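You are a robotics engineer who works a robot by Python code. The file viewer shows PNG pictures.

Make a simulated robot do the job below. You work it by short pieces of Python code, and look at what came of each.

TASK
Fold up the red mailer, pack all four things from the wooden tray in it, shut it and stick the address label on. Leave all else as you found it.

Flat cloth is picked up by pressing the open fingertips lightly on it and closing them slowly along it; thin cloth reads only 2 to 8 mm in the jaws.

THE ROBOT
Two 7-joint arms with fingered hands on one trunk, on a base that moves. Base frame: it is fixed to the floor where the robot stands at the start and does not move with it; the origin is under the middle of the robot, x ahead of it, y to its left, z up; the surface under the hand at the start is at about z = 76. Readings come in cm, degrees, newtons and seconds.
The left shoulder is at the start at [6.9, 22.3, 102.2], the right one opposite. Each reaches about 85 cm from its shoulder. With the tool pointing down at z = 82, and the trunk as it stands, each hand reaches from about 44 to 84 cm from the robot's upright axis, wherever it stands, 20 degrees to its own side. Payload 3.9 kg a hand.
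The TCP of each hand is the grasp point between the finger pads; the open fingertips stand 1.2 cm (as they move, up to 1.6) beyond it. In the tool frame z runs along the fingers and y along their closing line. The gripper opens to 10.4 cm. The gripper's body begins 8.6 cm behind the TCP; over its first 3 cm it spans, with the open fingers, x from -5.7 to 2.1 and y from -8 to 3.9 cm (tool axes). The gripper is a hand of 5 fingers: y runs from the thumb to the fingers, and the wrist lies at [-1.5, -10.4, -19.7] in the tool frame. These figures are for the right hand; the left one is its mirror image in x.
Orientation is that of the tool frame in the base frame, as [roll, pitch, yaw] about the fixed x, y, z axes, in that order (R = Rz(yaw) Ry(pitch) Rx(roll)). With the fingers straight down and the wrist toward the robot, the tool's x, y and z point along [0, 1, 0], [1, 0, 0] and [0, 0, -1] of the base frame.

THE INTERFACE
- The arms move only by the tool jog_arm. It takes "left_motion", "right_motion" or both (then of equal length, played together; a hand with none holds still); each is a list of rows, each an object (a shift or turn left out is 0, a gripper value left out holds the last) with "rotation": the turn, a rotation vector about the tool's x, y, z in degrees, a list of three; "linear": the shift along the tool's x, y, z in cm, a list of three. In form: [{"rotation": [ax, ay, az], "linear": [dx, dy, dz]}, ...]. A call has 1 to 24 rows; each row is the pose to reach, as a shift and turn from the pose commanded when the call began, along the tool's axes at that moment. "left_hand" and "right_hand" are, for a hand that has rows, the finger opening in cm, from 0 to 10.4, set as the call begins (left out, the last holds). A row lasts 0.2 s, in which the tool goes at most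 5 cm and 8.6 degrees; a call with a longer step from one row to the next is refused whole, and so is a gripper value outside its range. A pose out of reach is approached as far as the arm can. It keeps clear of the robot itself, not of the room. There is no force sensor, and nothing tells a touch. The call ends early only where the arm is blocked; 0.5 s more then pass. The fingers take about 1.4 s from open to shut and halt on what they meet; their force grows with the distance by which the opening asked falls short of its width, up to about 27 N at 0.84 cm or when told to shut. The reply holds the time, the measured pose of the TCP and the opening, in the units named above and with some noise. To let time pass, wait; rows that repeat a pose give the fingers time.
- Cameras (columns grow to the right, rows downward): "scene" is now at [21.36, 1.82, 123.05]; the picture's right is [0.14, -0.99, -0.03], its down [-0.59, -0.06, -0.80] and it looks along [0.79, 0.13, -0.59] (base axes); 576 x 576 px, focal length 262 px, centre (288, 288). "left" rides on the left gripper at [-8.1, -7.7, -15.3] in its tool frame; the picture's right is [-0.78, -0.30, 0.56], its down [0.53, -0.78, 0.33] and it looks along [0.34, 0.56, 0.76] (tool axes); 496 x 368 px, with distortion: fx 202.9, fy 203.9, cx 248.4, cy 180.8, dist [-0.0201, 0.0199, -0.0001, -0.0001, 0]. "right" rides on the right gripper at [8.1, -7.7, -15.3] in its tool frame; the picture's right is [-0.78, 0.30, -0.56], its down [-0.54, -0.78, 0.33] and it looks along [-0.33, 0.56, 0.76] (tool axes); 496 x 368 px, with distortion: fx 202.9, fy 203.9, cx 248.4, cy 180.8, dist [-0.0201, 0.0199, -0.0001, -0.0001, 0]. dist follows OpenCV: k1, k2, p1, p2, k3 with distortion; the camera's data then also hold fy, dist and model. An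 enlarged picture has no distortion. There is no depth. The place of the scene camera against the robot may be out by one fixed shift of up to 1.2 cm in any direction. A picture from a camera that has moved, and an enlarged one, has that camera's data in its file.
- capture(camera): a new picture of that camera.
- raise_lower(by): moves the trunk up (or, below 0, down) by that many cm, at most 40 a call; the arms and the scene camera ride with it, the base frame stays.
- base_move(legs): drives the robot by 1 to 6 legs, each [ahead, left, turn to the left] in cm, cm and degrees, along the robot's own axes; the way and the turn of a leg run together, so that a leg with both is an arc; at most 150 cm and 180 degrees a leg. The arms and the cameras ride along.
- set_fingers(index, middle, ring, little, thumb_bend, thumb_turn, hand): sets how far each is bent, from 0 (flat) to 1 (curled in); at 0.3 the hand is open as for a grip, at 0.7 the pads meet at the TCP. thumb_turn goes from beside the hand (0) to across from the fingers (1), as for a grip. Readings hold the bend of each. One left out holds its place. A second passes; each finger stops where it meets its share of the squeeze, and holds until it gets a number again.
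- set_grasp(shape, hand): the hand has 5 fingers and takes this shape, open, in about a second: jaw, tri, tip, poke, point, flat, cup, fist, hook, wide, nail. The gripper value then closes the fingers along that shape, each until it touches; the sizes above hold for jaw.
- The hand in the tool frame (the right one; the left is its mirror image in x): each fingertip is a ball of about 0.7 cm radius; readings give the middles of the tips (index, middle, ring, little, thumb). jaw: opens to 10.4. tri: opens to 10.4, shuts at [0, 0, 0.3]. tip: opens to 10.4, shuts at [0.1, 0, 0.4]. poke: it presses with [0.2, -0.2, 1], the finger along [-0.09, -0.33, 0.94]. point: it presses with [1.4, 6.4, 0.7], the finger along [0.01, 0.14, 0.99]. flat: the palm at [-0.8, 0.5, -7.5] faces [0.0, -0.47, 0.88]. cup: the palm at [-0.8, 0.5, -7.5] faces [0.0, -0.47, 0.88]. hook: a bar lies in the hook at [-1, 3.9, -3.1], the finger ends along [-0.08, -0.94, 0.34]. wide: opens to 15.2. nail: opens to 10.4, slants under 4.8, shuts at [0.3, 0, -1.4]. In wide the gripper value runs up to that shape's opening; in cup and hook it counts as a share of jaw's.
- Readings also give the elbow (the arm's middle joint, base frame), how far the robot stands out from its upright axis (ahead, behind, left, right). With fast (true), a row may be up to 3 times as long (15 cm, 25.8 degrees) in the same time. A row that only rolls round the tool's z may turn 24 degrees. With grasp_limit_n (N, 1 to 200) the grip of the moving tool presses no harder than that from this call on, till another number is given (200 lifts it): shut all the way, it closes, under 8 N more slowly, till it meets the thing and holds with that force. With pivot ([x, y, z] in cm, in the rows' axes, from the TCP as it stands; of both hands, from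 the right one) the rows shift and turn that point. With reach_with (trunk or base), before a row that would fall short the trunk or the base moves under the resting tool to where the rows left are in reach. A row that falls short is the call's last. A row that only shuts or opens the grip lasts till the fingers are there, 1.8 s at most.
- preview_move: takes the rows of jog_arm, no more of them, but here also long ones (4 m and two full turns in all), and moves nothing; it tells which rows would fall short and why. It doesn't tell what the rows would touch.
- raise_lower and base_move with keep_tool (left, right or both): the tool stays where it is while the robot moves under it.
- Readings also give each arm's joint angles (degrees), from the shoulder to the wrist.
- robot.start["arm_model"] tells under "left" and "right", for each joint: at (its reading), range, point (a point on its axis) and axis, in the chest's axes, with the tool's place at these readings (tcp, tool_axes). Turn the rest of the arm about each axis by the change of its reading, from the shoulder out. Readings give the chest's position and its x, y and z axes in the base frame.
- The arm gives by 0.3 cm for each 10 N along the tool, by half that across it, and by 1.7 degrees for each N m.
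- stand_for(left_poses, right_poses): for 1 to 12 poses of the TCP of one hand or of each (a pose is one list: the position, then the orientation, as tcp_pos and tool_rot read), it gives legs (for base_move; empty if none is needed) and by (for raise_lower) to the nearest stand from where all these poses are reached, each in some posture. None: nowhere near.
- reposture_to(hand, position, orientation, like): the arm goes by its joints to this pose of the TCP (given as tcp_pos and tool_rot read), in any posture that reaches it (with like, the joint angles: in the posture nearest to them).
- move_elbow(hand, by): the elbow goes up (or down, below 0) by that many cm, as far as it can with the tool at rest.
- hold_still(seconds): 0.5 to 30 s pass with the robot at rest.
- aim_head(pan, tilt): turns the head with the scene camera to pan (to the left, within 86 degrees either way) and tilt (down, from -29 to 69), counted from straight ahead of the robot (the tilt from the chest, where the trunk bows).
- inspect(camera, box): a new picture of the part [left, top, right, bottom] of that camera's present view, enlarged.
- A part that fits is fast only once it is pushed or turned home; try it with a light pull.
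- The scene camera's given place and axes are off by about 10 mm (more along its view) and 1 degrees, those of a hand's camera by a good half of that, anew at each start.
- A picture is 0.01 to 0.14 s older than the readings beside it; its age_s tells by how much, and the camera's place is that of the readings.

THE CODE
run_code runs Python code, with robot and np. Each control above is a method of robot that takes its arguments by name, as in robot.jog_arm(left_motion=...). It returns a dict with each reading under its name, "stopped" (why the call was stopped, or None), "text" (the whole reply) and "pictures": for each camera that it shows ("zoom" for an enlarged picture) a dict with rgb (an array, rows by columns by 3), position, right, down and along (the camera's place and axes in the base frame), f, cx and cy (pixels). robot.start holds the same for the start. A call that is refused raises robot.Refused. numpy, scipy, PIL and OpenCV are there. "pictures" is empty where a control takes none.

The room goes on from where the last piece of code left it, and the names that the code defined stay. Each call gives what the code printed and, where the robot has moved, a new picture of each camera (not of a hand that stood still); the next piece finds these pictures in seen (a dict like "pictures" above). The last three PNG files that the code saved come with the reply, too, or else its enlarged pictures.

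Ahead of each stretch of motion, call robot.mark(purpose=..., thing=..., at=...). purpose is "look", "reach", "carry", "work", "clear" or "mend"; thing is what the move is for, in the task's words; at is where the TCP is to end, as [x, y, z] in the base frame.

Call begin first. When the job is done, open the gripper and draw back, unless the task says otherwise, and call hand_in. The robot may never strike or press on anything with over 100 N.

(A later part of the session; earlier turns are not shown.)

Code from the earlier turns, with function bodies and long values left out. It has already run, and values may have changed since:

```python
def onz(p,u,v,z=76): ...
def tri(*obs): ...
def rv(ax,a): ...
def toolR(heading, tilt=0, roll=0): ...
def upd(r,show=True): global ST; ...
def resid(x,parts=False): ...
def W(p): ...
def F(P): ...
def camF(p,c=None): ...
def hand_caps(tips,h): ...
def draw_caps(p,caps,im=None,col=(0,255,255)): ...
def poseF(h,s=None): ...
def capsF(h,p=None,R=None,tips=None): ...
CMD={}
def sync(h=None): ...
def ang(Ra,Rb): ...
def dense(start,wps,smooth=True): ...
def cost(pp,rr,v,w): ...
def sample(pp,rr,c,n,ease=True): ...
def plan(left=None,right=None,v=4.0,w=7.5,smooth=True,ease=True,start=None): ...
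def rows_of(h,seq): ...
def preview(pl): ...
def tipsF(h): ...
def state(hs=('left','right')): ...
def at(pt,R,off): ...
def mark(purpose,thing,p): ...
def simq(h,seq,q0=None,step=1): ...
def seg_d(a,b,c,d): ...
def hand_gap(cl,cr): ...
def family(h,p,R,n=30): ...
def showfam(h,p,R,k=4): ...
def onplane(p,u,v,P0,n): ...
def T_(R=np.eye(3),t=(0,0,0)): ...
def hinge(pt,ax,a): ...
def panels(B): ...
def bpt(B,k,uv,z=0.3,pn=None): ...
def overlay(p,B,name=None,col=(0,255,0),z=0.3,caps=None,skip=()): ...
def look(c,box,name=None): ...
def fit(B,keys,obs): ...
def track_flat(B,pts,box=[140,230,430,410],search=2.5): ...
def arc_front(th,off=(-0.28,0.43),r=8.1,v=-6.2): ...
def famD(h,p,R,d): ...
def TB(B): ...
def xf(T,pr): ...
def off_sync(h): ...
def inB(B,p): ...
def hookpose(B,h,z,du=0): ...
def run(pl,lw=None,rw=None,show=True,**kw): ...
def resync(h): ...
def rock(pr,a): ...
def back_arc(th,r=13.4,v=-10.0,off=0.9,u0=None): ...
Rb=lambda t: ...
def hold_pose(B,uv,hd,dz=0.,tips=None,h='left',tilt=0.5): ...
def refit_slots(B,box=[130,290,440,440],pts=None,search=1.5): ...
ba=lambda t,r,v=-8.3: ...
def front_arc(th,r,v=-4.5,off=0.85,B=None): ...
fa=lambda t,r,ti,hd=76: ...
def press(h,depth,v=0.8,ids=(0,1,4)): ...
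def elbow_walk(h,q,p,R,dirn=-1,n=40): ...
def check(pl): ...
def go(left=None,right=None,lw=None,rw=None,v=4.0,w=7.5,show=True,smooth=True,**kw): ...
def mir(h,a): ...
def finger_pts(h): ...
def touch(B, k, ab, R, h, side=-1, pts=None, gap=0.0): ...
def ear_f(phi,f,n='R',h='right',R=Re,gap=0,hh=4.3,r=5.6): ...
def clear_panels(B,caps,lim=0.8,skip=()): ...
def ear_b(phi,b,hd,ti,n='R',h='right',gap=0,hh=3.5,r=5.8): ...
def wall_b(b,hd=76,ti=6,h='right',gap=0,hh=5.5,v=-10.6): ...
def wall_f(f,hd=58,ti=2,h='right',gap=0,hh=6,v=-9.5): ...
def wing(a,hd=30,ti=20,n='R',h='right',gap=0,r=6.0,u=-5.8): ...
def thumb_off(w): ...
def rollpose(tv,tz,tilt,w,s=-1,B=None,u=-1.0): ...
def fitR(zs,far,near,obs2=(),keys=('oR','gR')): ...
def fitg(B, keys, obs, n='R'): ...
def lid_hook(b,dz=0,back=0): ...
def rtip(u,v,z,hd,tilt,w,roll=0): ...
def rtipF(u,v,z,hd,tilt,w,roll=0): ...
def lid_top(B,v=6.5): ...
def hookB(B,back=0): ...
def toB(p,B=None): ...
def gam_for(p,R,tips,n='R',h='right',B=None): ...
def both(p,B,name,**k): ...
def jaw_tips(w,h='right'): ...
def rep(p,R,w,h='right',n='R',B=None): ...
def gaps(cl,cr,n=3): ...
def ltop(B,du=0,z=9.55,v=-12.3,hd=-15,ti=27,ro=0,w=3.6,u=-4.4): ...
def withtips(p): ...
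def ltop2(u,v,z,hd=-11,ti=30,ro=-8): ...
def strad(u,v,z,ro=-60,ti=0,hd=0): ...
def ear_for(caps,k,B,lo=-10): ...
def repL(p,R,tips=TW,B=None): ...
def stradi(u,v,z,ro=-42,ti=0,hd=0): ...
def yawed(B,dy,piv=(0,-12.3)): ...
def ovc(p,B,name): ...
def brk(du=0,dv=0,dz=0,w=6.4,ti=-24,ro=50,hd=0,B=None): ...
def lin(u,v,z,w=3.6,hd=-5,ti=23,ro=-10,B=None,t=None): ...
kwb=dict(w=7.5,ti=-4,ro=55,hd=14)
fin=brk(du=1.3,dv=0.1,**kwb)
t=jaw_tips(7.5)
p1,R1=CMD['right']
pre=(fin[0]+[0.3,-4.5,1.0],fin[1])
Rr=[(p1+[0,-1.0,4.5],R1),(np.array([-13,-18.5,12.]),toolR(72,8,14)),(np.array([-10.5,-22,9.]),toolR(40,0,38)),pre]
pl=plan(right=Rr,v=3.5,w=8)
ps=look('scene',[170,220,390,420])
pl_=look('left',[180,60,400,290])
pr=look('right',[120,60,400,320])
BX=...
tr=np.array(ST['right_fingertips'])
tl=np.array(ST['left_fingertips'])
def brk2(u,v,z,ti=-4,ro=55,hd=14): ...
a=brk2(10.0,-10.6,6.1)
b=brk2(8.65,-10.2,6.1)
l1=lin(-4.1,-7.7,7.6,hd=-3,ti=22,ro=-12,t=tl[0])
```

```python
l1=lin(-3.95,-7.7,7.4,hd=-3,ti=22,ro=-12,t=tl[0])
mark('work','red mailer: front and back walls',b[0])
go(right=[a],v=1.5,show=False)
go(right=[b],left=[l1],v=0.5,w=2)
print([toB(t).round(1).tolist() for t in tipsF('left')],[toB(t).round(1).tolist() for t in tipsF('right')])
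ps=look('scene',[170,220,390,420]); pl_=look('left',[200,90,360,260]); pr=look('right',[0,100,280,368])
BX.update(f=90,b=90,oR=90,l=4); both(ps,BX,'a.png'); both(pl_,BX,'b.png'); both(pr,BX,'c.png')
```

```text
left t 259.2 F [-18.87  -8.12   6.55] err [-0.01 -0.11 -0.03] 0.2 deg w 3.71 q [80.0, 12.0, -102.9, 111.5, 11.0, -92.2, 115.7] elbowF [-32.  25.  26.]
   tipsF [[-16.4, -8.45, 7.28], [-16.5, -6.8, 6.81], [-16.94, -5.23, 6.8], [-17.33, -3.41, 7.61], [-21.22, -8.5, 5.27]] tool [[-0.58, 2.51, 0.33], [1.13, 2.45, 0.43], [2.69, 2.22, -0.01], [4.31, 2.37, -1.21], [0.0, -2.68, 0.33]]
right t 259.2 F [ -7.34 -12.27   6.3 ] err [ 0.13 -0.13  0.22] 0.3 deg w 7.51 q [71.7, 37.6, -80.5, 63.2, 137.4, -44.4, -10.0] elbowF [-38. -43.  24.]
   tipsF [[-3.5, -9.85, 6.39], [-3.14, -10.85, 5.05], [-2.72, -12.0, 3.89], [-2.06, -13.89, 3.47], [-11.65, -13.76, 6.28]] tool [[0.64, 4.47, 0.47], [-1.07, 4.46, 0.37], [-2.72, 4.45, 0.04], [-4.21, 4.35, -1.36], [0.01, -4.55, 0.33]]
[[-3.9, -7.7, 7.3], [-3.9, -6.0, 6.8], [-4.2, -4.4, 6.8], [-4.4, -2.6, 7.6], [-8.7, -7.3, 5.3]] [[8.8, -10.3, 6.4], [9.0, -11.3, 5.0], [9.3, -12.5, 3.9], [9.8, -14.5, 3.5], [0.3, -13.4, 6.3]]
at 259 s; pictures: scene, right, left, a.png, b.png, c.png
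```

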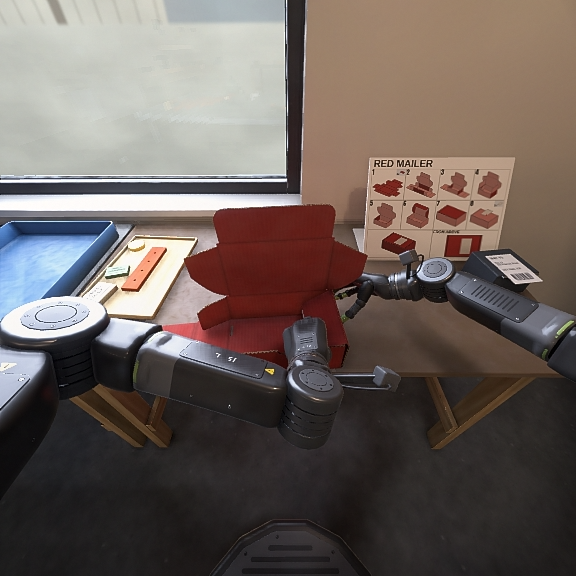

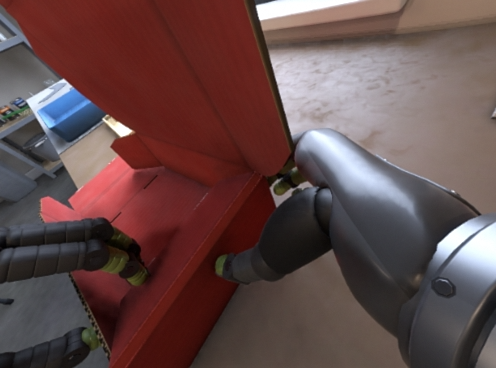

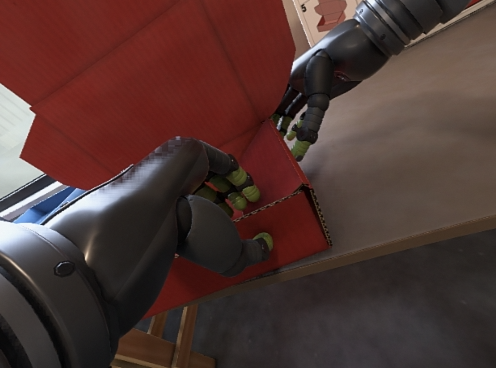

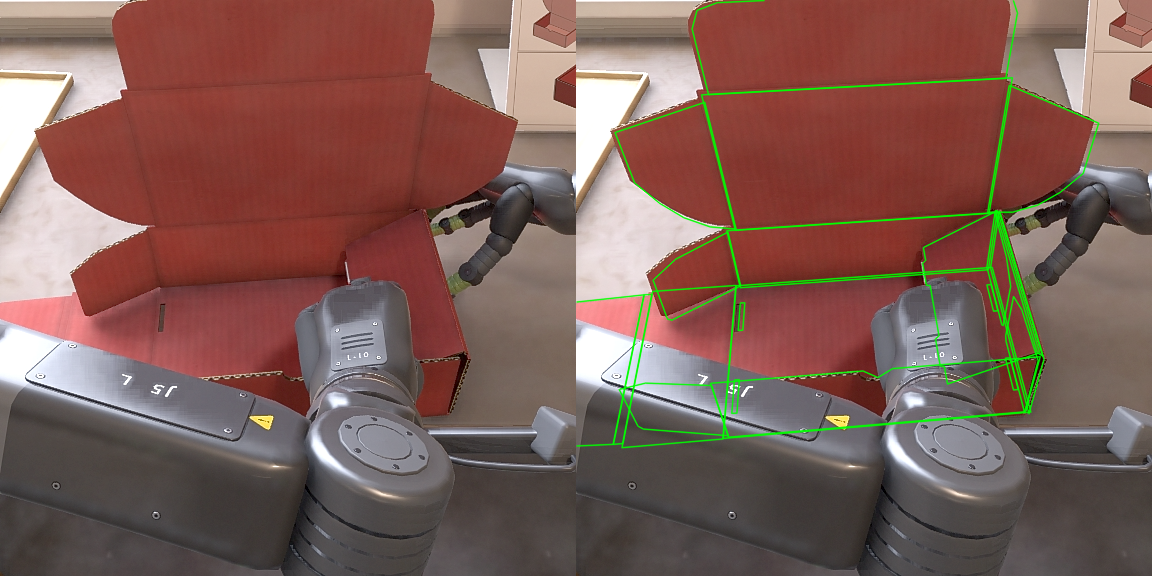

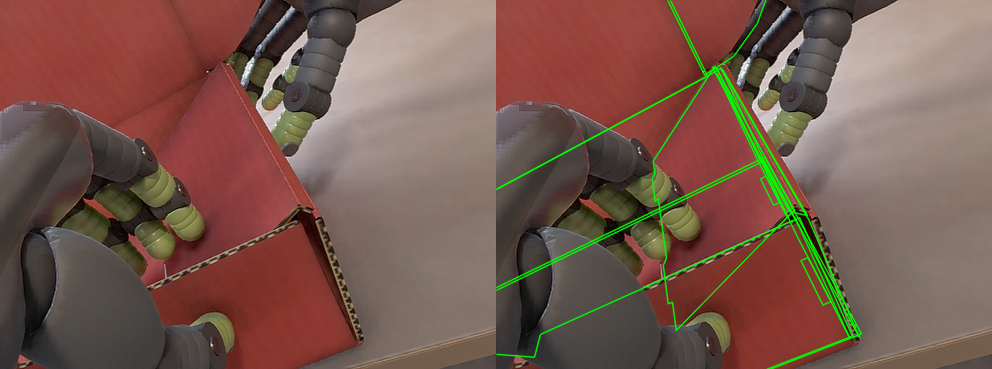

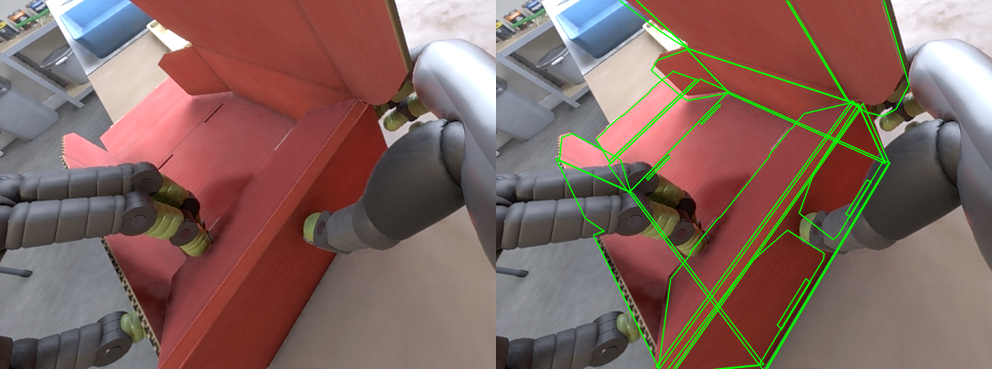

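```python
tl=np.array(ST['left_fingertips'])
def lsw(v,z,ti,ro=-13,ut=-8.62,hd=-3):
    p,R=lin(-4,v,z,hd=hd,ti=ti,ro=ro,t=tl[0]); du=ut-toB(p+R@tl[4])[0]; return (p+rv([0,0,1],BX['yaw'])@[du,0,0],R)
S=[lsw(-8.3,6.2,18),lsw(-9.2,5.2,13),lsw(-10.2,4.7,10),lsw(-11.1,4.5,9)]
for p,R in S: print([toB(p+R@x).round(1).tolist() for x in tl[[0,1,4]]],gam_for(p,R,tl,'R','left')[::2],gaps(capsF('left',p,R,tl),capsF('right'),1))
for q,e,el in simq('left',S): print(q.round(0),round(e,2))
rb=(CMD['right'][0]+[-0.2,0.15,0],CMD['right'][1])
mark('work','red mailer: right inner wall',S[2][0])
go(left=S[:3],right=[rb],v=0.55,w=2.5)
print([toB(t).round(1).tolist() for t in tipsF('left')],[toB(t).round(1).tolist() for t in tipsF('right')])
ps=look('scene',[270,280,370,380]); pl_=look('left',[200,90,360,260]); pr=look('right',[0,100,280,368])
BX.update(sR=70,iR=95); both(ps,BX,'a.png'); both(pl_,BX,'b.png'); both(pr,BX,'c.png')
```

```text
[[-3.7, -8.3, 6.2], [-3.6, -6.7, 5.7], [-8.6, -7.8, 4.5]] (np.float64(134.0), {'f': (-0.3, 17), 'iR': (-0.0, 6)}) [(np.float64(4.8), 6, 17)]
[[-3.6, -9.2, 5.2], [-3.5, -7.6, 4.7], [-8.6, -8.6, 3.9]] (np.float64(152.0), {'base': (2.8, 17), 'f': (-0.3, 17), 'efR': (2.1, 6), 'oR': (2.5, 6), 'sR': (2.4, 6), 'iR': (-0.0, 6)}) [(np.float64(4.1), 6, 17)]
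[[-3.5, -10.2, 4.7], [-3.5, -8.6, 4.2], [-8.6, -9.6, 3.7]] (np.float64(168.0), {'base': (2.6, 17), 'f': (-0.3, 17), 'efR': (1.1, 6), 'oR': (1.5, 6), 'sR': (1.5, 6), 'iR': (-0.0, 6)}) [(np.float64(3.2), 6, 17)]
[[-3.5, -11.1, 4.5], [-3.5, -9.5, 4.0], [-8.6, -10.4, 3.6]] (np.float64(182.0), {'base': (2.5, 17), 'f': (-0.3, 17), 'efR': (0.2, 6), 'ebR': (2.8, 6), 'oR': (0.6, 6), 'sR': (0.6, 6), 'iR': (-0.0, 6)}) [(np.float64(2.5), 6, 17)]
[  79.   13. -102.  109.   14.  -88.  115.] 0.0
[  79.   12. -100.  106.   20.  -84.  112.] 0.0
[ 80.  11. -99. 104.  23. -82. 110.] 0.0
[ 79.   9. -98. 102.  24. -81. 109.] 0.02
[ 79.   9. -98. 102.  24. -81. 109.] 0.02
left t 261.8 F [-18.32 -10.47   4.44] err [-0.    0.02 -0.03] 0.3 deg w 3.34 q [79.9, 10.8, -98.5, 104.2, 23.6, -82.2, 110.0] elbowF [-32.  24.  25.]
   tipsF [[-15.83, -10.91, 4.55], [-16.09, -9.34, 4.21], [-16.61, -7.68, 4.08], [-16.59, -6.02, 4.96], [-20.99, -10.71, 3.65]] tool [[-0.56, 2.43, 0.43], [1.06, 2.25, 0.37], [2.73, 1.85, 0.05], [4.14, 2.15, -1.15], [0.06, -2.77, 0.33]]
right t 261.8 F [ -7.43 -12.18   6.22] err [ 0.24 -0.19  0.14] 0.3 deg w 7.51 q [71.9, 38.0, -80.6, 64.3, 137.1, -43.9, -9.5] elbowF [-37. -43.  24.]
   tipsF [[-3.51, -9.83, 6.24], [-3.24, -10.75, 4.96], [-2.81, -11.9, 3.81], [-2.14, -13.79, 3.4], [-11.7, -13.73, 6.17]] tool [[0.53, 4.52, 0.41], [-1.07, 4.46, 0.37], [-2.72, 4.45, 0.04], [-4.21, 4.35, -1.36], [-0.05, -4.53, 0.3]]
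[[-3.6, -10.2, 4.5], [-3.7, -8.6, 4.2], [-4.1, -6.9, 4.1], [-3.9, -5.2, 5.0], [-8.7, -9.5, 3.7]] [[8.8, -10.3, 6.2], [9.0, -11.2, 5.0], [9.3, -12.4, 3.8], [9.7, -14.4, 3.4], [0.2, -13.4, 6.2]]
at 262 s; pictures: scene, left, a.png, b.png, c.png
```

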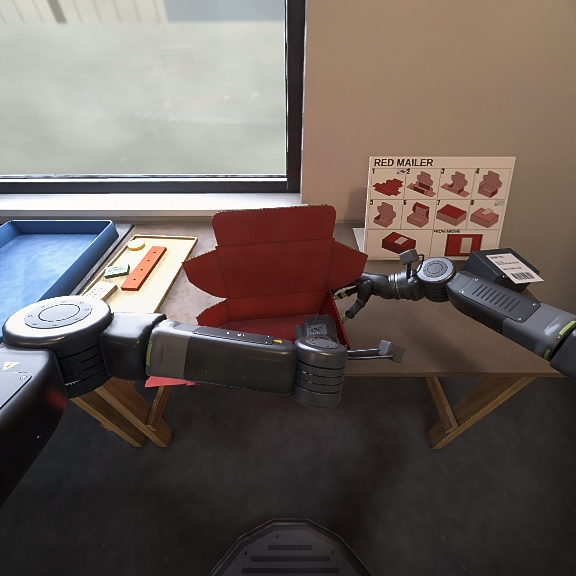

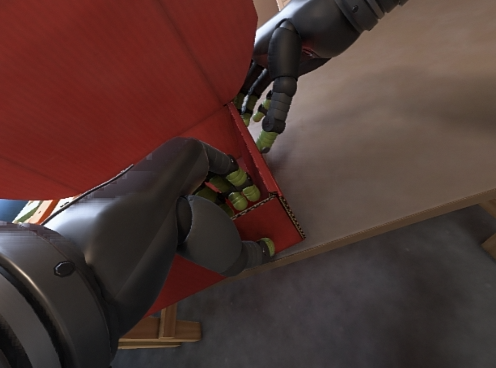

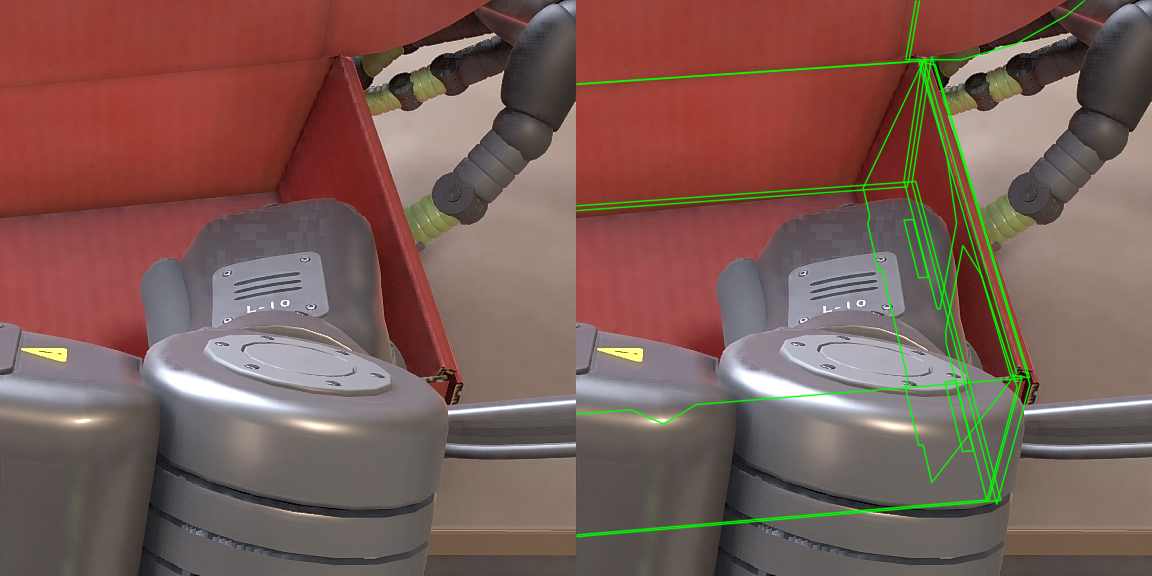

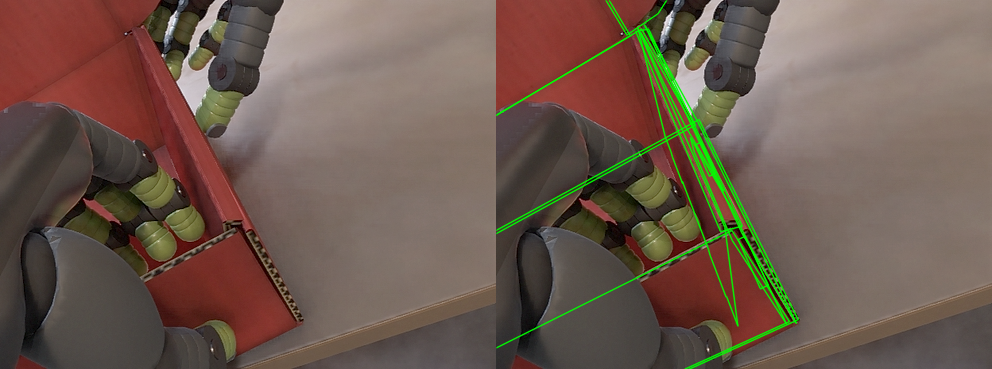

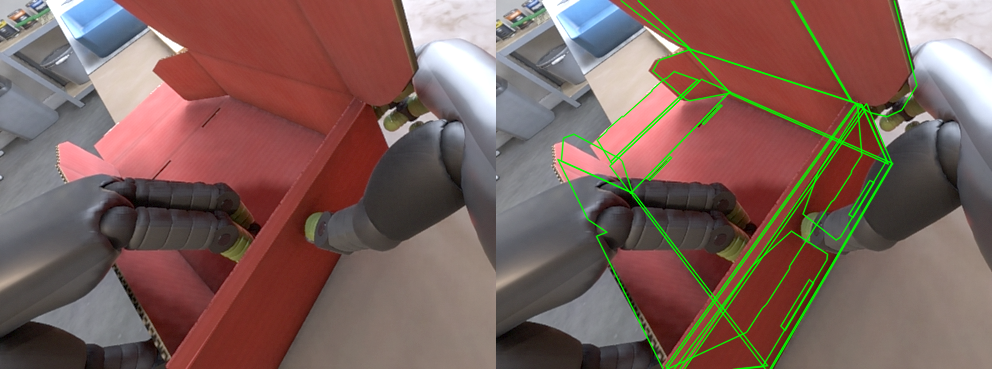

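```python
pz=look('left',[250,170,310,215],'a.png'); pz2=look('scene',[335,335,360,360],'b.png'); pz3=look('left',[210,85,260,125],'c.png')
BX=fit(BX,['u','v','yaw','f','b','l','oR','sR','iR'],[(ps,'oR',(-8,-20.65,0),(464,383)),(ps,'iR',(-7.65,-21.4,0),(446,367)),(ps,'iR',(7.3,-29.15,0),(277,188)),(ps,'oR',(8,-20.65,0),(354,59)),
 (pl_,'oR',(-8,-12.65,0),(304,322)),(pl_,'oR',(-8,-20.65,0),(254,229)),(pl_,'f',(-16.05,-12.25,0.15),(240,228)),(pl_,'iR',(-7.65,-21.4,0),(225,221)),(pl_,'oR',(8,-20.65,0),(146,28)),(pl_,'b',(15.95,-11.5),(126,35)),
 (pr,'slotLf',(5.78,11.9),(218,110)),(pr,'b',(15.95,11.5),(188,53)),(pr,'ebL',(14.2,19.65),(153,68))])
```

```text
fit {'u': -13.72, 'v': -0.27, 'yaw': 7.15, 'f': 91.89, 'b': 85.77, 'l': 4.0, 'oR': 89.94, 'sR': 32.69, 'iR': 131.59} res [0.1  0.07 0.16 0.05 0.15 0.06 0.13 0.03 0.07 0.06 0.16 0.38 0.43]
at 262 s; pictures: a.png, b.png, c.png
```

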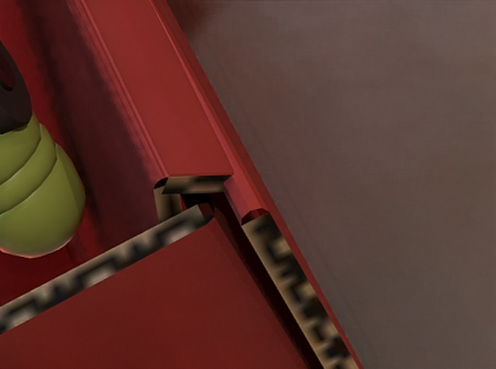

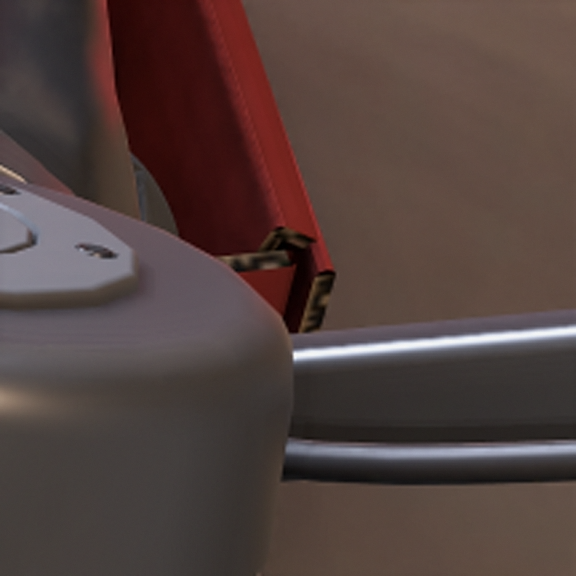

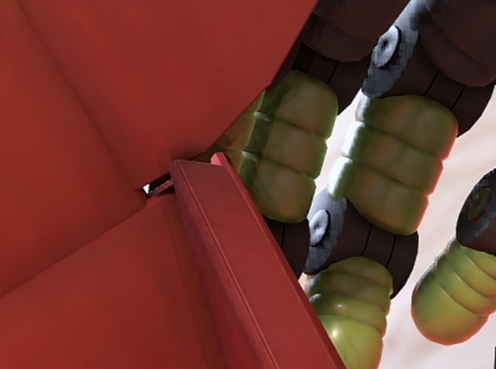

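```python
BX.update(sR=52,iR=112)
print([toB(t).round(1).tolist() for t in tipsF('left')],[toB(t).round(1).tolist() for t in tipsF('right')])
Rz=rv([0,0,1],BX['yaw'])
go(right=[(CMD['right'][0]+Rz@[-0.55,0,0],CMD['right'][1])],v=0.4,show=False)
go(left=[(CMD['left'][0]+Rz@[-0.05,-1.1,-0.35],CMD['left'][1])],v=0.3)
state(['right']); print([toB(t).round(1).tolist() for t in tipsF('left')],[toB(t).round(1).tolist() for t in tipsF('right')])
ps=look('scene',[290,280,370,380]); pz=look('left',[240,165,310,225],'b.png'); pz3=look('left',[200,85,260,130],'c.png'); both(ps,BX,'a.png')
```

```text
[[-3.4, -10.3, 4.5], [-3.5, -8.7, 4.2], [-3.8, -7.0, 4.1], [-3.6, -5.4, 5.0], [-8.5, -9.5, 3.7]] [[8.9, -10.8, 6.2], [9.1, -11.7, 5.0], [9.4, -12.9, 3.8], [9.8, -14.9, 3.4], [0.3, -13.6, 6.2]]
left t 264.5 F [-18.35 -11.6    4.01] err [-0.12 -0.01 -0.11] 0.3 deg w 3.4 q [79.3, 8.9, -98.3, 102.2, 23.4, -82.3, 109.9] elbowF [-32.  23.  26.]
   tipsF [[-16.04, -12.02, 4.14], [-16.12, -10.47, 3.78], [-16.64, -8.81, 3.65], [-16.62, -7.16, 4.54], [-21.13, -11.72, 3.13]] tool [[-0.53, 2.26, 0.37], [1.06, 2.25, 0.37], [2.73, 1.85, 0.05], [4.14, 2.15, -1.15], [0.2, -2.89, 0.37]]
right t 264.5 F [ -8.03 -12.21   6.3 ] err [ 0.18 -0.16  0.22] 0.3 deg w 7.35 q [71.6, 39.0, -80.6, 65.9, 136.8, -43.5, -9.2] elbowF [-38. -43.  24.]
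   tipsF [[-3.92, -9.83, 6.4], [-3.84, -10.79, 5.04], [-3.74, -12.12, 3.96], [-2.96, -13.92, 3.43], [-12.15, -13.88, 6.0]] tool [[0.57, 4.71, 0.33], [-1.07, 4.46, 0.37], [-2.7, 4.08, -0.03], [-4.26, 4.12, -1.33], [-0.34, -4.43, 0.31]]
[[-3.8, -11.4, 4.1], [-3.6, -9.8, 3.8], [-4.0, -8.1, 3.7], [-3.7, -6.5, 4.5], [-8.8, -10.4, 3.1]] [[8.5, -10.7, 6.4], [8.5, -11.7, 5.0], [8.4, -13.0, 4.0], [9.0, -14.9, 3.4], [-0.1, -13.7, 6.0]]
at 264 s; pictures: scene, right, left, b.png, c.png, a.png
```

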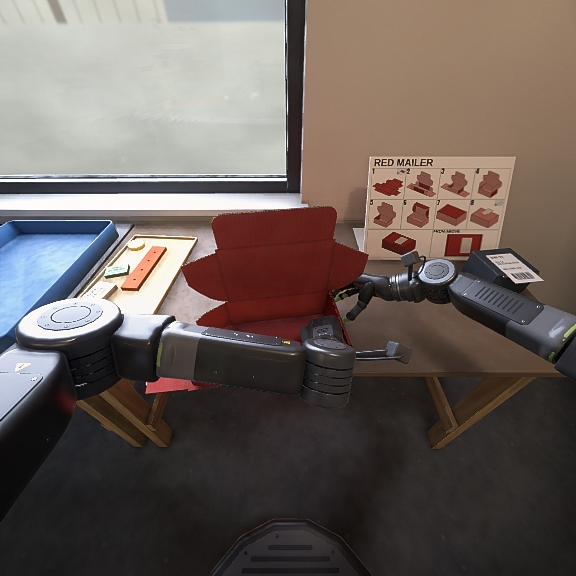

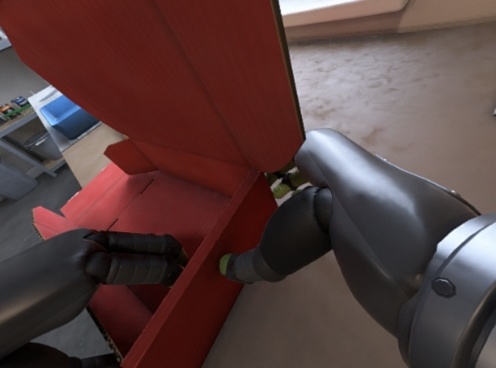

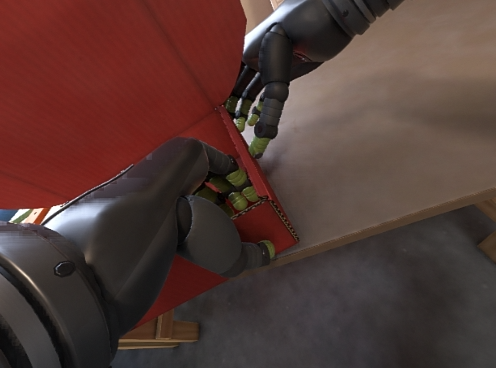

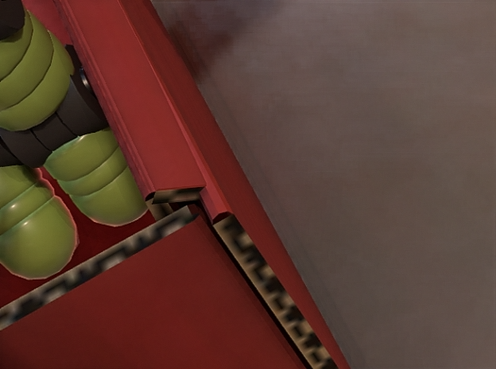

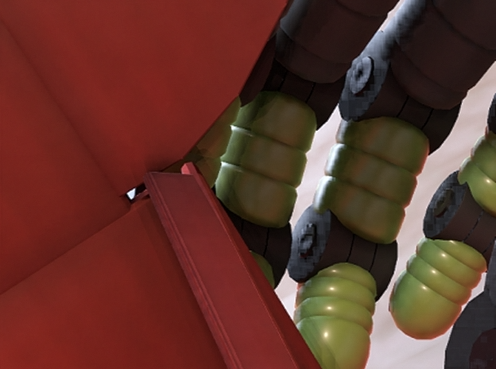

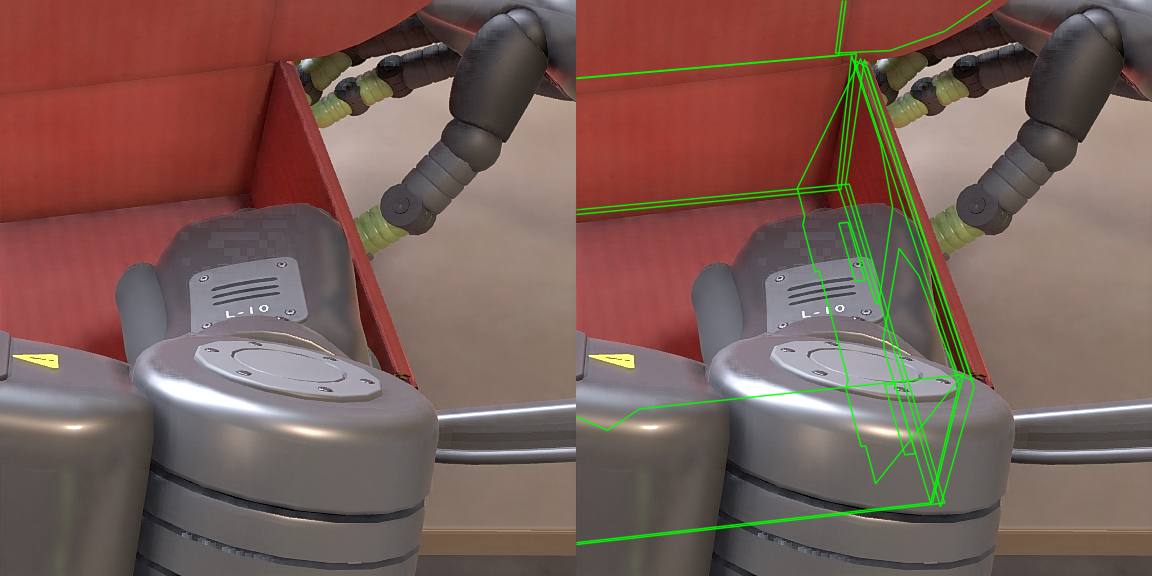

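```python
pl_=look('left',[190,80,350,270]); pr=look('right',[0,100,280,368]); ps2=look('scene',[130,190,390,420])
both(pl_,BX,'a.png'); both(pr,BX,'b.png'); both(ps2,BX,'c.png')
```

```text
at 264 s; pictures: a.png, b.png, c.png
```

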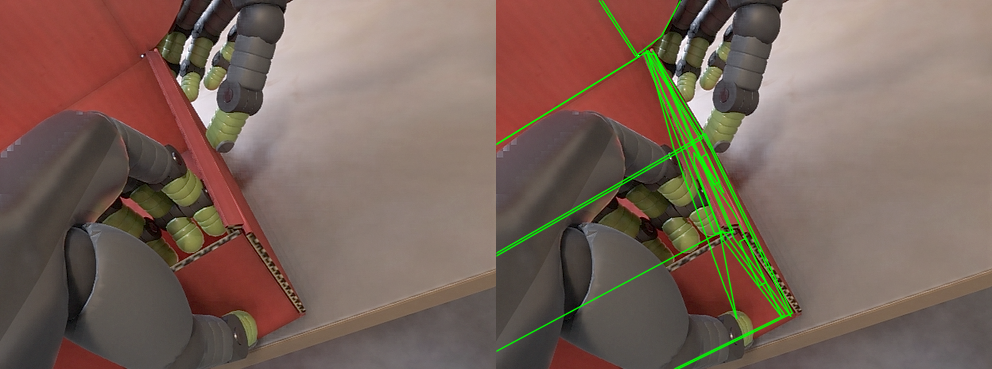

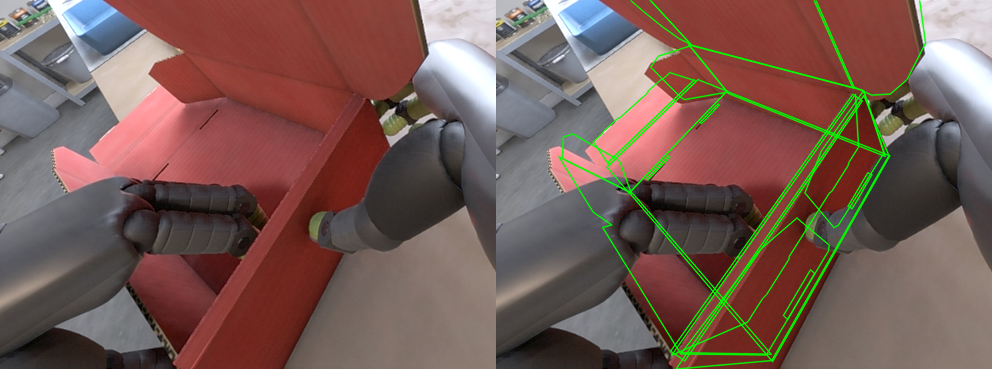

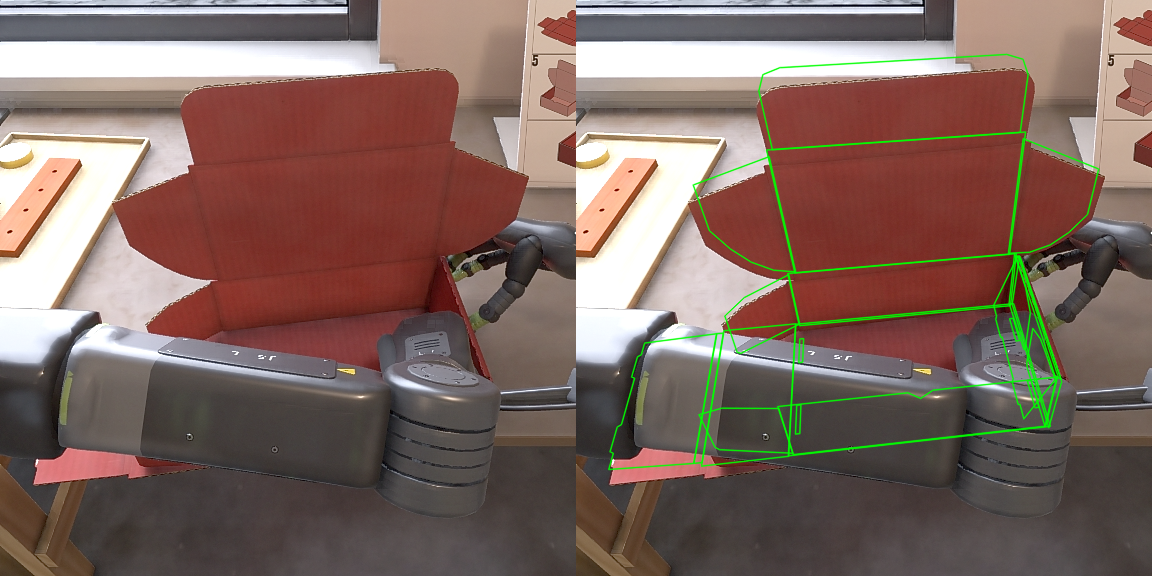

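```python
BX=fit(BX,['u','v','yaw','f','b','l','oR','sR','iR'],[(ps,'iR',(7.3,-29.15,0),(251,190)),(ps,'oR',(8,-20.65,0),(294,62)),(ps,'oR',(-8,-20.65,0),(418,388)),(ps,'iR',(-7.65,-21.4,0),(399,374)),
 (ps2,'iL',(-7.3,29.15),(34,485)),(ps2,'b',(15.95,11.5),(217,280)),(ps2,'l',(31.3,11.5),(189,165)),(ps2,'l',(31.3,-11.5),(456,142)),(ps2,'b',(7.95,12.25),(221,331)),
 (pl_,'oR',(-8,-12.65,0),(305,312)),(pl_,'oR',(-8,-20.65,0),(255,233)),(pl_,'f',(-16.05,-12.25,0.15),(242,232)),(pl_,'iR',(-7.65,-21.4,0),(226,226)),(pl_,'oR',(8,-20.65,0),(157,49)),(pl_,'b',(15.95,-11.5),(142,56)),
 (pr,'slotLf',(5.78,11.9),(217,111)),(pr,'b',(15.95,11.5),(185,53))])
print([toB(t).round(1).tolist() for t in tipsF('left')],[toB(t).round(1).tolist() for t in tipsF('right')])
for k,a in (('iR',(7.3,-29.15)),('iR',(4.2,-29.5)),('iR',(4.2,-21.4))): print(toB(bpt(BX,k,a,0.15)).round(2))
X,e=tri((ps,399,374),(pl_,226,226)); print('apex',toB(X).round(2),e); X,e=tri((ps,418,388),(pl_,255,233)); print('otop',toB(X).round(2),e)
print(toB(onz(ps,251,190,0.4)).round(2))
pz=look('scene',[305,295,340,330],'a.png')
```

```text
fit {'u': -14.26, 'v': -0.58, 'yaw': 9.05, 'f': 91.25, 'b': 88.04, 'l': 5.94, 'oR': 90.84, 'sR': 34.24, 'iR': 140.86} res [0.01 0.07 0.01 0.07 0.06 0.12 0.09 0.21 0.16 0.24 0.03 0.01 0.06 0.11
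 0.25 0.17 0.17]
[[-3.6, -11.0, 4.1], [-3.4, -9.5, 3.8], [-3.6, -7.8, 3.7], [-3.4, -6.1, 4.5], [-8.5, -9.9, 3.1]] [[8.8, -10.8, 6.4], [8.7, -11.7, 5.0], [8.6, -13.1, 4.0], [9.1, -15.0, 3.4], [-0.0, -13.5, 6.0]]
[  7.3  -11.55   1.03]
[  4.2  -11.53   0.68]
[  4.2  -12.1    8.76]
apex [ -7.84 -11.92   9.02] [0.04, 0.04]
otop [ -8.04 -12.65   8.21] [0.01, 0.01]
[  7.81 -11.59   0.4 ]
at 264 s; pictures: a.png
```

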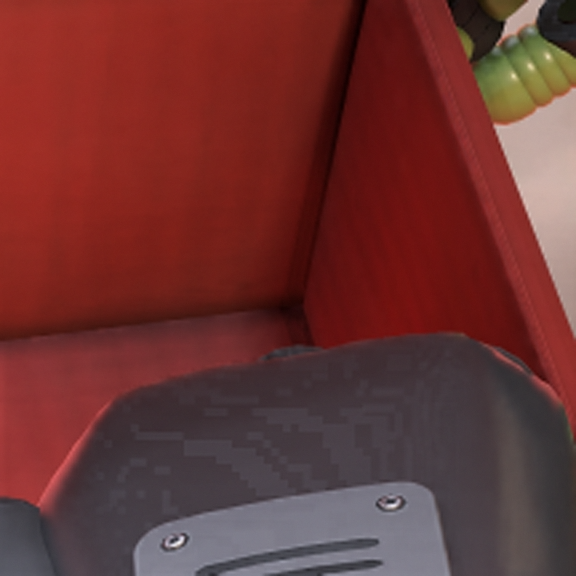

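```python
BX.update(sR=50,iR=123)
tr0=jaw_tips(7.5); pc,Rc=CMD['right']; I0=pc+Rc@tr0[0]; T0_=pc+Rc@tr0[4]; print(toB(I0).round(2),toB(T0_).round(2))
def pivot_to(P0,A,Bt,p,R):
    a=A-P0; b=Bt-P0; ax=np.cross(a,b); an=np.degrees(np.arctan2(np.linalg.norm(ax),a@b)); Q=rv(ax/np.linalg.norm(ax),an); return (P0+Q@(p-P0),Q@R)
def thumb_at(v,z,droll=0,I=I0):
    d=np.linalg.norm(T0_-I0); Ib=toB(I); u=Ib[0]-np.sqrt(d*d-(v-Ib[1])**2-(z-Ib[2])**2); Tt=inB(BX,[u,v,z])
    p,R=pivot_to(I0,T0_,I0+(Tt-I),pc,Rc); ax=(I-Tt)/np.linalg.norm(I-Tt); Q=rv(ax,droll); return (I+Q@(p-I0),Q@R)
S=[thumb_at(-13.15,8.1,-4),thumb_at(-12.85,8.95,-6),thumb_at(-12.4,9.0,-8),thumb_at(-12.25,7.8,-8)]
for p,R in S: print([toB(p+R@x).round(1).tolist() for x in tr0[[0,1,2,4]]],clear_panels(BX,capsF('right',p,R,tr0),0.8),gaps(capsF('left'),capsF('right',p,R,tr0),1))
for q,e,el in simq('right',S): print(q.round(0),round(e,2))
```

```text
[  8.34 -10.6    6.17] [ -0.27 -13.16   6.11]
[[8.3, -10.6, 6.2], [8.3, -11.7, 4.9], [8.4, -13.1, 3.8], [-0.0, -13.2, 8.1]] {'b': (-0.8, 6), 'l': (0.6, 6), 'ebR': (-0.4, 9), 'oR': (-0.4, 17), 'sR': (-0.3, 17), 'iR': (-0.0, 9), 'wR': (-0.4, 4)} [(np.float64(1.6), 5, 17)]
[[8.3, -10.6, 6.2], [8.1, -11.8, 5.0], [8.1, -13.2, 4.0], [0.1, -12.8, 9.0]] {'b': (-0.8, 6), 'l': (0.6, 6), 'ebR': (-0.5, 9), 'oR': (-0.3, 12), 'sR': (-0.2, 17), 'iR': (-0.1, 9), 'wR': (-0.5, 4)} [(np.float64(1.5), 5, 17)]
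[[8.3, -10.6, 6.2], [8.1, -11.8, 5.0], [8.0, -13.3, 4.1], [0.0, -12.4, 9.0]] {'b': (-0.8, 6), 'l': (0.5, 6), 'ebR': (-0.5, 9), 'oR': (-0.2, 12), 'sR': (-0.4, 17), 'iR': (-0.4, 17), 'wR': (-0.9, 4)} [(np.float64(1.1), 5, 17)]
[[8.3, -10.6, 6.2], [8.2, -11.8, 5.0], [8.3, -13.2, 4.0], [-0.3, -12.2, 7.8]] {'b': (-0.8, 6), 'l': (0.3, 6), 'efR': (0.6, 17), 'ebR': (-0.5, 9), 'oR': (-0.7, 17), 'sR': (-0.6, 17), 'iR': (-0.6, 17), 'wR': (-1.3, 4)} [(np.float64(0.7), 5, 17)]
[ 81.  35. -90.  62. 131. -51.   6.] 0.0
[ 85.  33. -94.  61. 129. -53.  13.] 0.0
[ 87.  34. -97.  65. 126. -50.  19.] 0.0
[ 85.  39. -96.  72. 124. -39.  17.] 0.0
[ 85.  39. -96.  72. 124. -39.  17.] 0.0
at 264 s; pictures: none, as the robot has not moved
```

```python
I1=I0+rv([0,0,1],BX['yaw'])@[0.1,0,-0.1]
S=[thumb_at(-13.15,8.1,1,I1),thumb_at(-12.85,8.95,2,I1),thumb_at(-12.4,9.0,2,I1),thumb_at(-12.25,7.9,-1,I1)]
for p,R in S: print([toB(p+R@x).round(1).tolist() for x in tr0[[0,1,2,4]]],clear_panels(BX,capsF('right',p,R,tr0),0.8),gaps(capsF('left'),capsF('right',p,R,tr0),1))
mark('work','red mailer: top of the right side wall',S[-1][0])
go(right=S,left=[(CMD['left'][0]+rv([0,0,1],BX['yaw'])@[0,-0.2,-0.3],CMD['left'][1])],v=0.4,w=2.5,smooth=False)
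print([toB(t).round(1).tolist() for t in tipsF('left')],[toB(t).round(1).tolist() for t in tipsF('right')])
ps=look('scene',[290,280,370,380]); pz=look('left',[230,125,320,225],'b.png'); pr=look('right',[0,100,280,368]); both(pr,BX,'c.png'); both(ps,BX,'a.png')
```

```text
[[8.4, -10.6, 6.1], [8.3, -11.6, 4.7], [8.3, -12.9, 3.6], [0.1, -13.1, 8.1]] {'b': (-0.8, 9), 'ebR': (-0.3, 9), 'oR': (-0.4, 12), 'sR': (-0.3, 17), 'iR': (0.0, 9), 'wR': (0.3, 4)} [(np.float64(1.6), 5, 17)]
[[8.4, -10.6, 6.1], [8.1, -11.6, 4.7], [8.0, -12.9, 3.6], [0.2, -12.8, 9.0]] {'b': (-0.8, 9), 'ebR': (-0.3, 9), 'oR': (-0.6, 12), 'sR': (-0.2, 17), 'iR': (-0.1, 9), 'wR': (0.3, 4)} [(np.float64(1.6), 5, 17)]
[[8.4, -10.6, 6.1], [8.1, -11.6, 4.8], [7.9, -12.9, 3.6], [0.1, -12.4, 9.0]] {'b': (-0.8, 9), 'ebR': (-0.3, 9), 'oR': (-0.6, 12), 'sR': (-0.4, 17), 'iR': (-0.4, 17), 'wR': (-0.0, 4)} [(np.float64(1.2), 5, 17)]
[[8.4, -10.6, 6.1], [8.2, -11.6, 4.7], [8.2, -13.0, 3.6], [-0.2, -12.2, 7.9]] {'b': (-0.8, 9), 'l': (0.7, 6), 'efR': (0.7, 17), 'ebR': (-0.3, 9), 'oR': (-0.7, 17), 'sR': (-0.6, 17), 'iR': (-0.6, 17), 'wR': (-0.7, 4)} [(np.float64(0.8), 5, 17)]
left t 267.9 F [-18.25 -11.72   3.69] err [-0.05  0.07 -0.13] 0.4 deg w 3.45 q [78.7, 8.7, -98.4, 101.4, 23.0, -81.8, 109.9] elbowF [-32.  23.  25.]
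   tipsF [[-15.93, -12.13, 3.82], [-16.01, -10.59, 3.46], [-16.54, -8.93, 3.32], [-16.52, -7.27, 4.21], [-21.21, -11.96, 2.78]] tool [[-0.53, 2.26, 0.37], [1.06, 2.25, 0.37], [2.73, 1.85, 0.05], [4.14, 2.15, -1.15], [0.1, -3.08, 0.4]]
right t 267.9 F [ -7.65 -12.05   7.93] err [ 0.6  -0.43  1.  ] 0.5 deg w 7.09 q [81.0, 38.4, -90.5, 67.7, 130.6, -44.1, 12.7] elbowF [-36. -43.  28.]
   tipsF [[-3.72, -10.1, 6.98], [-3.78, -11.14, 5.69], [-3.67, -12.56, 4.71], [-3.41, -14.54, 4.36], [-11.69, -12.95, 8.98]] tool [[0.58, 4.43, 0.45], [-1.08, 4.41, 0.48], [-2.74, 4.35, -0.01], [-4.26, 4.12, -1.33], [0.17, -4.26, 0.28]]
[[-3.5, -11.1, 3.8], [-3.3, -9.6, 3.5], [-3.6, -7.9, 3.3], [-3.3, -6.3, 4.2], [-8.7, -10.1, 2.8]] [[8.9, -11.1, 7.0], [8.7, -12.1, 5.7], [8.6, -13.5, 4.7], [8.5, -15.5, 4.4], [0.6, -12.6, 9.0]]
at 268 s; pictures: scene, right, left, b.png, c.png, a.png
```

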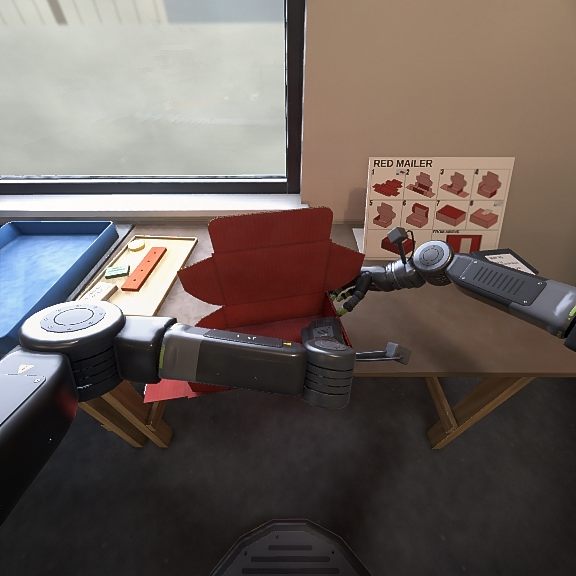

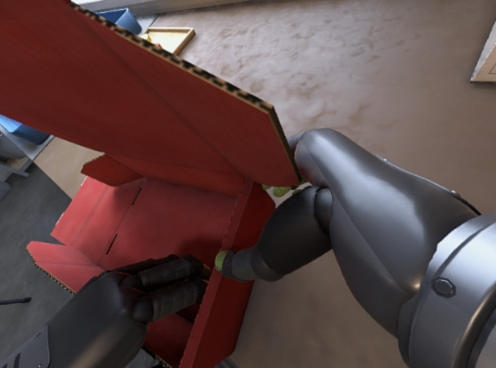

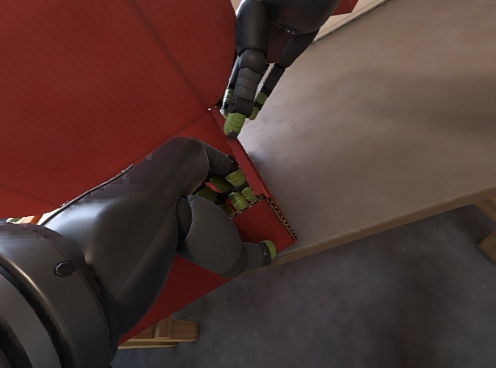

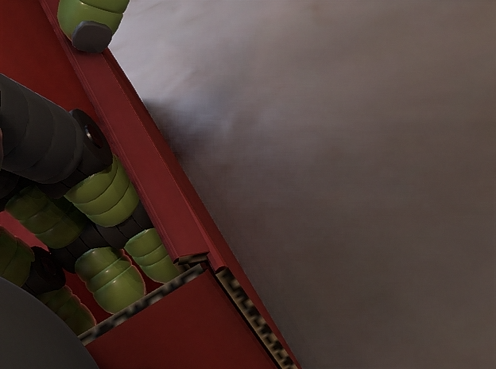

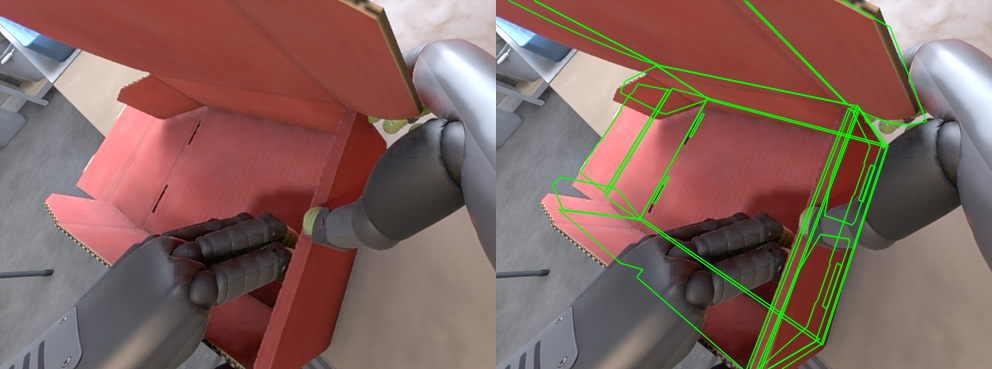

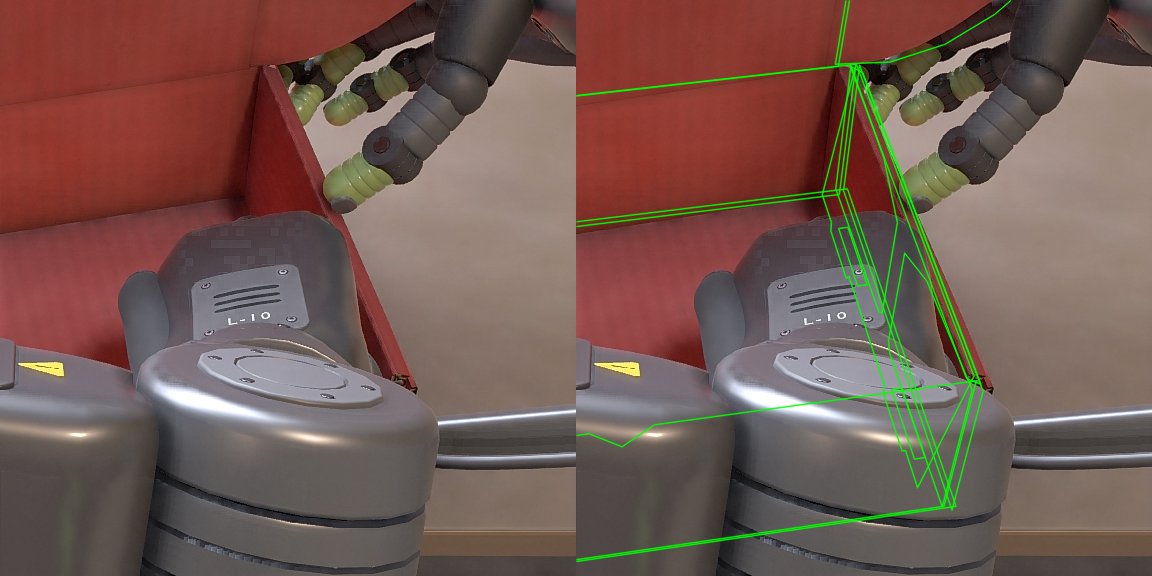

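```python
ps2=look('scene',[130,190,390,420]); pl_=look('left',[190,80,350,270])
both(pl_,BX,'c.png')
pz=look('left',[245,175,300,216],'a.png'); pz2=look('scene',[305,290,340,325],'b.png')
```

```text
at 268 s; pictures: c.png, a.png, b.png
```

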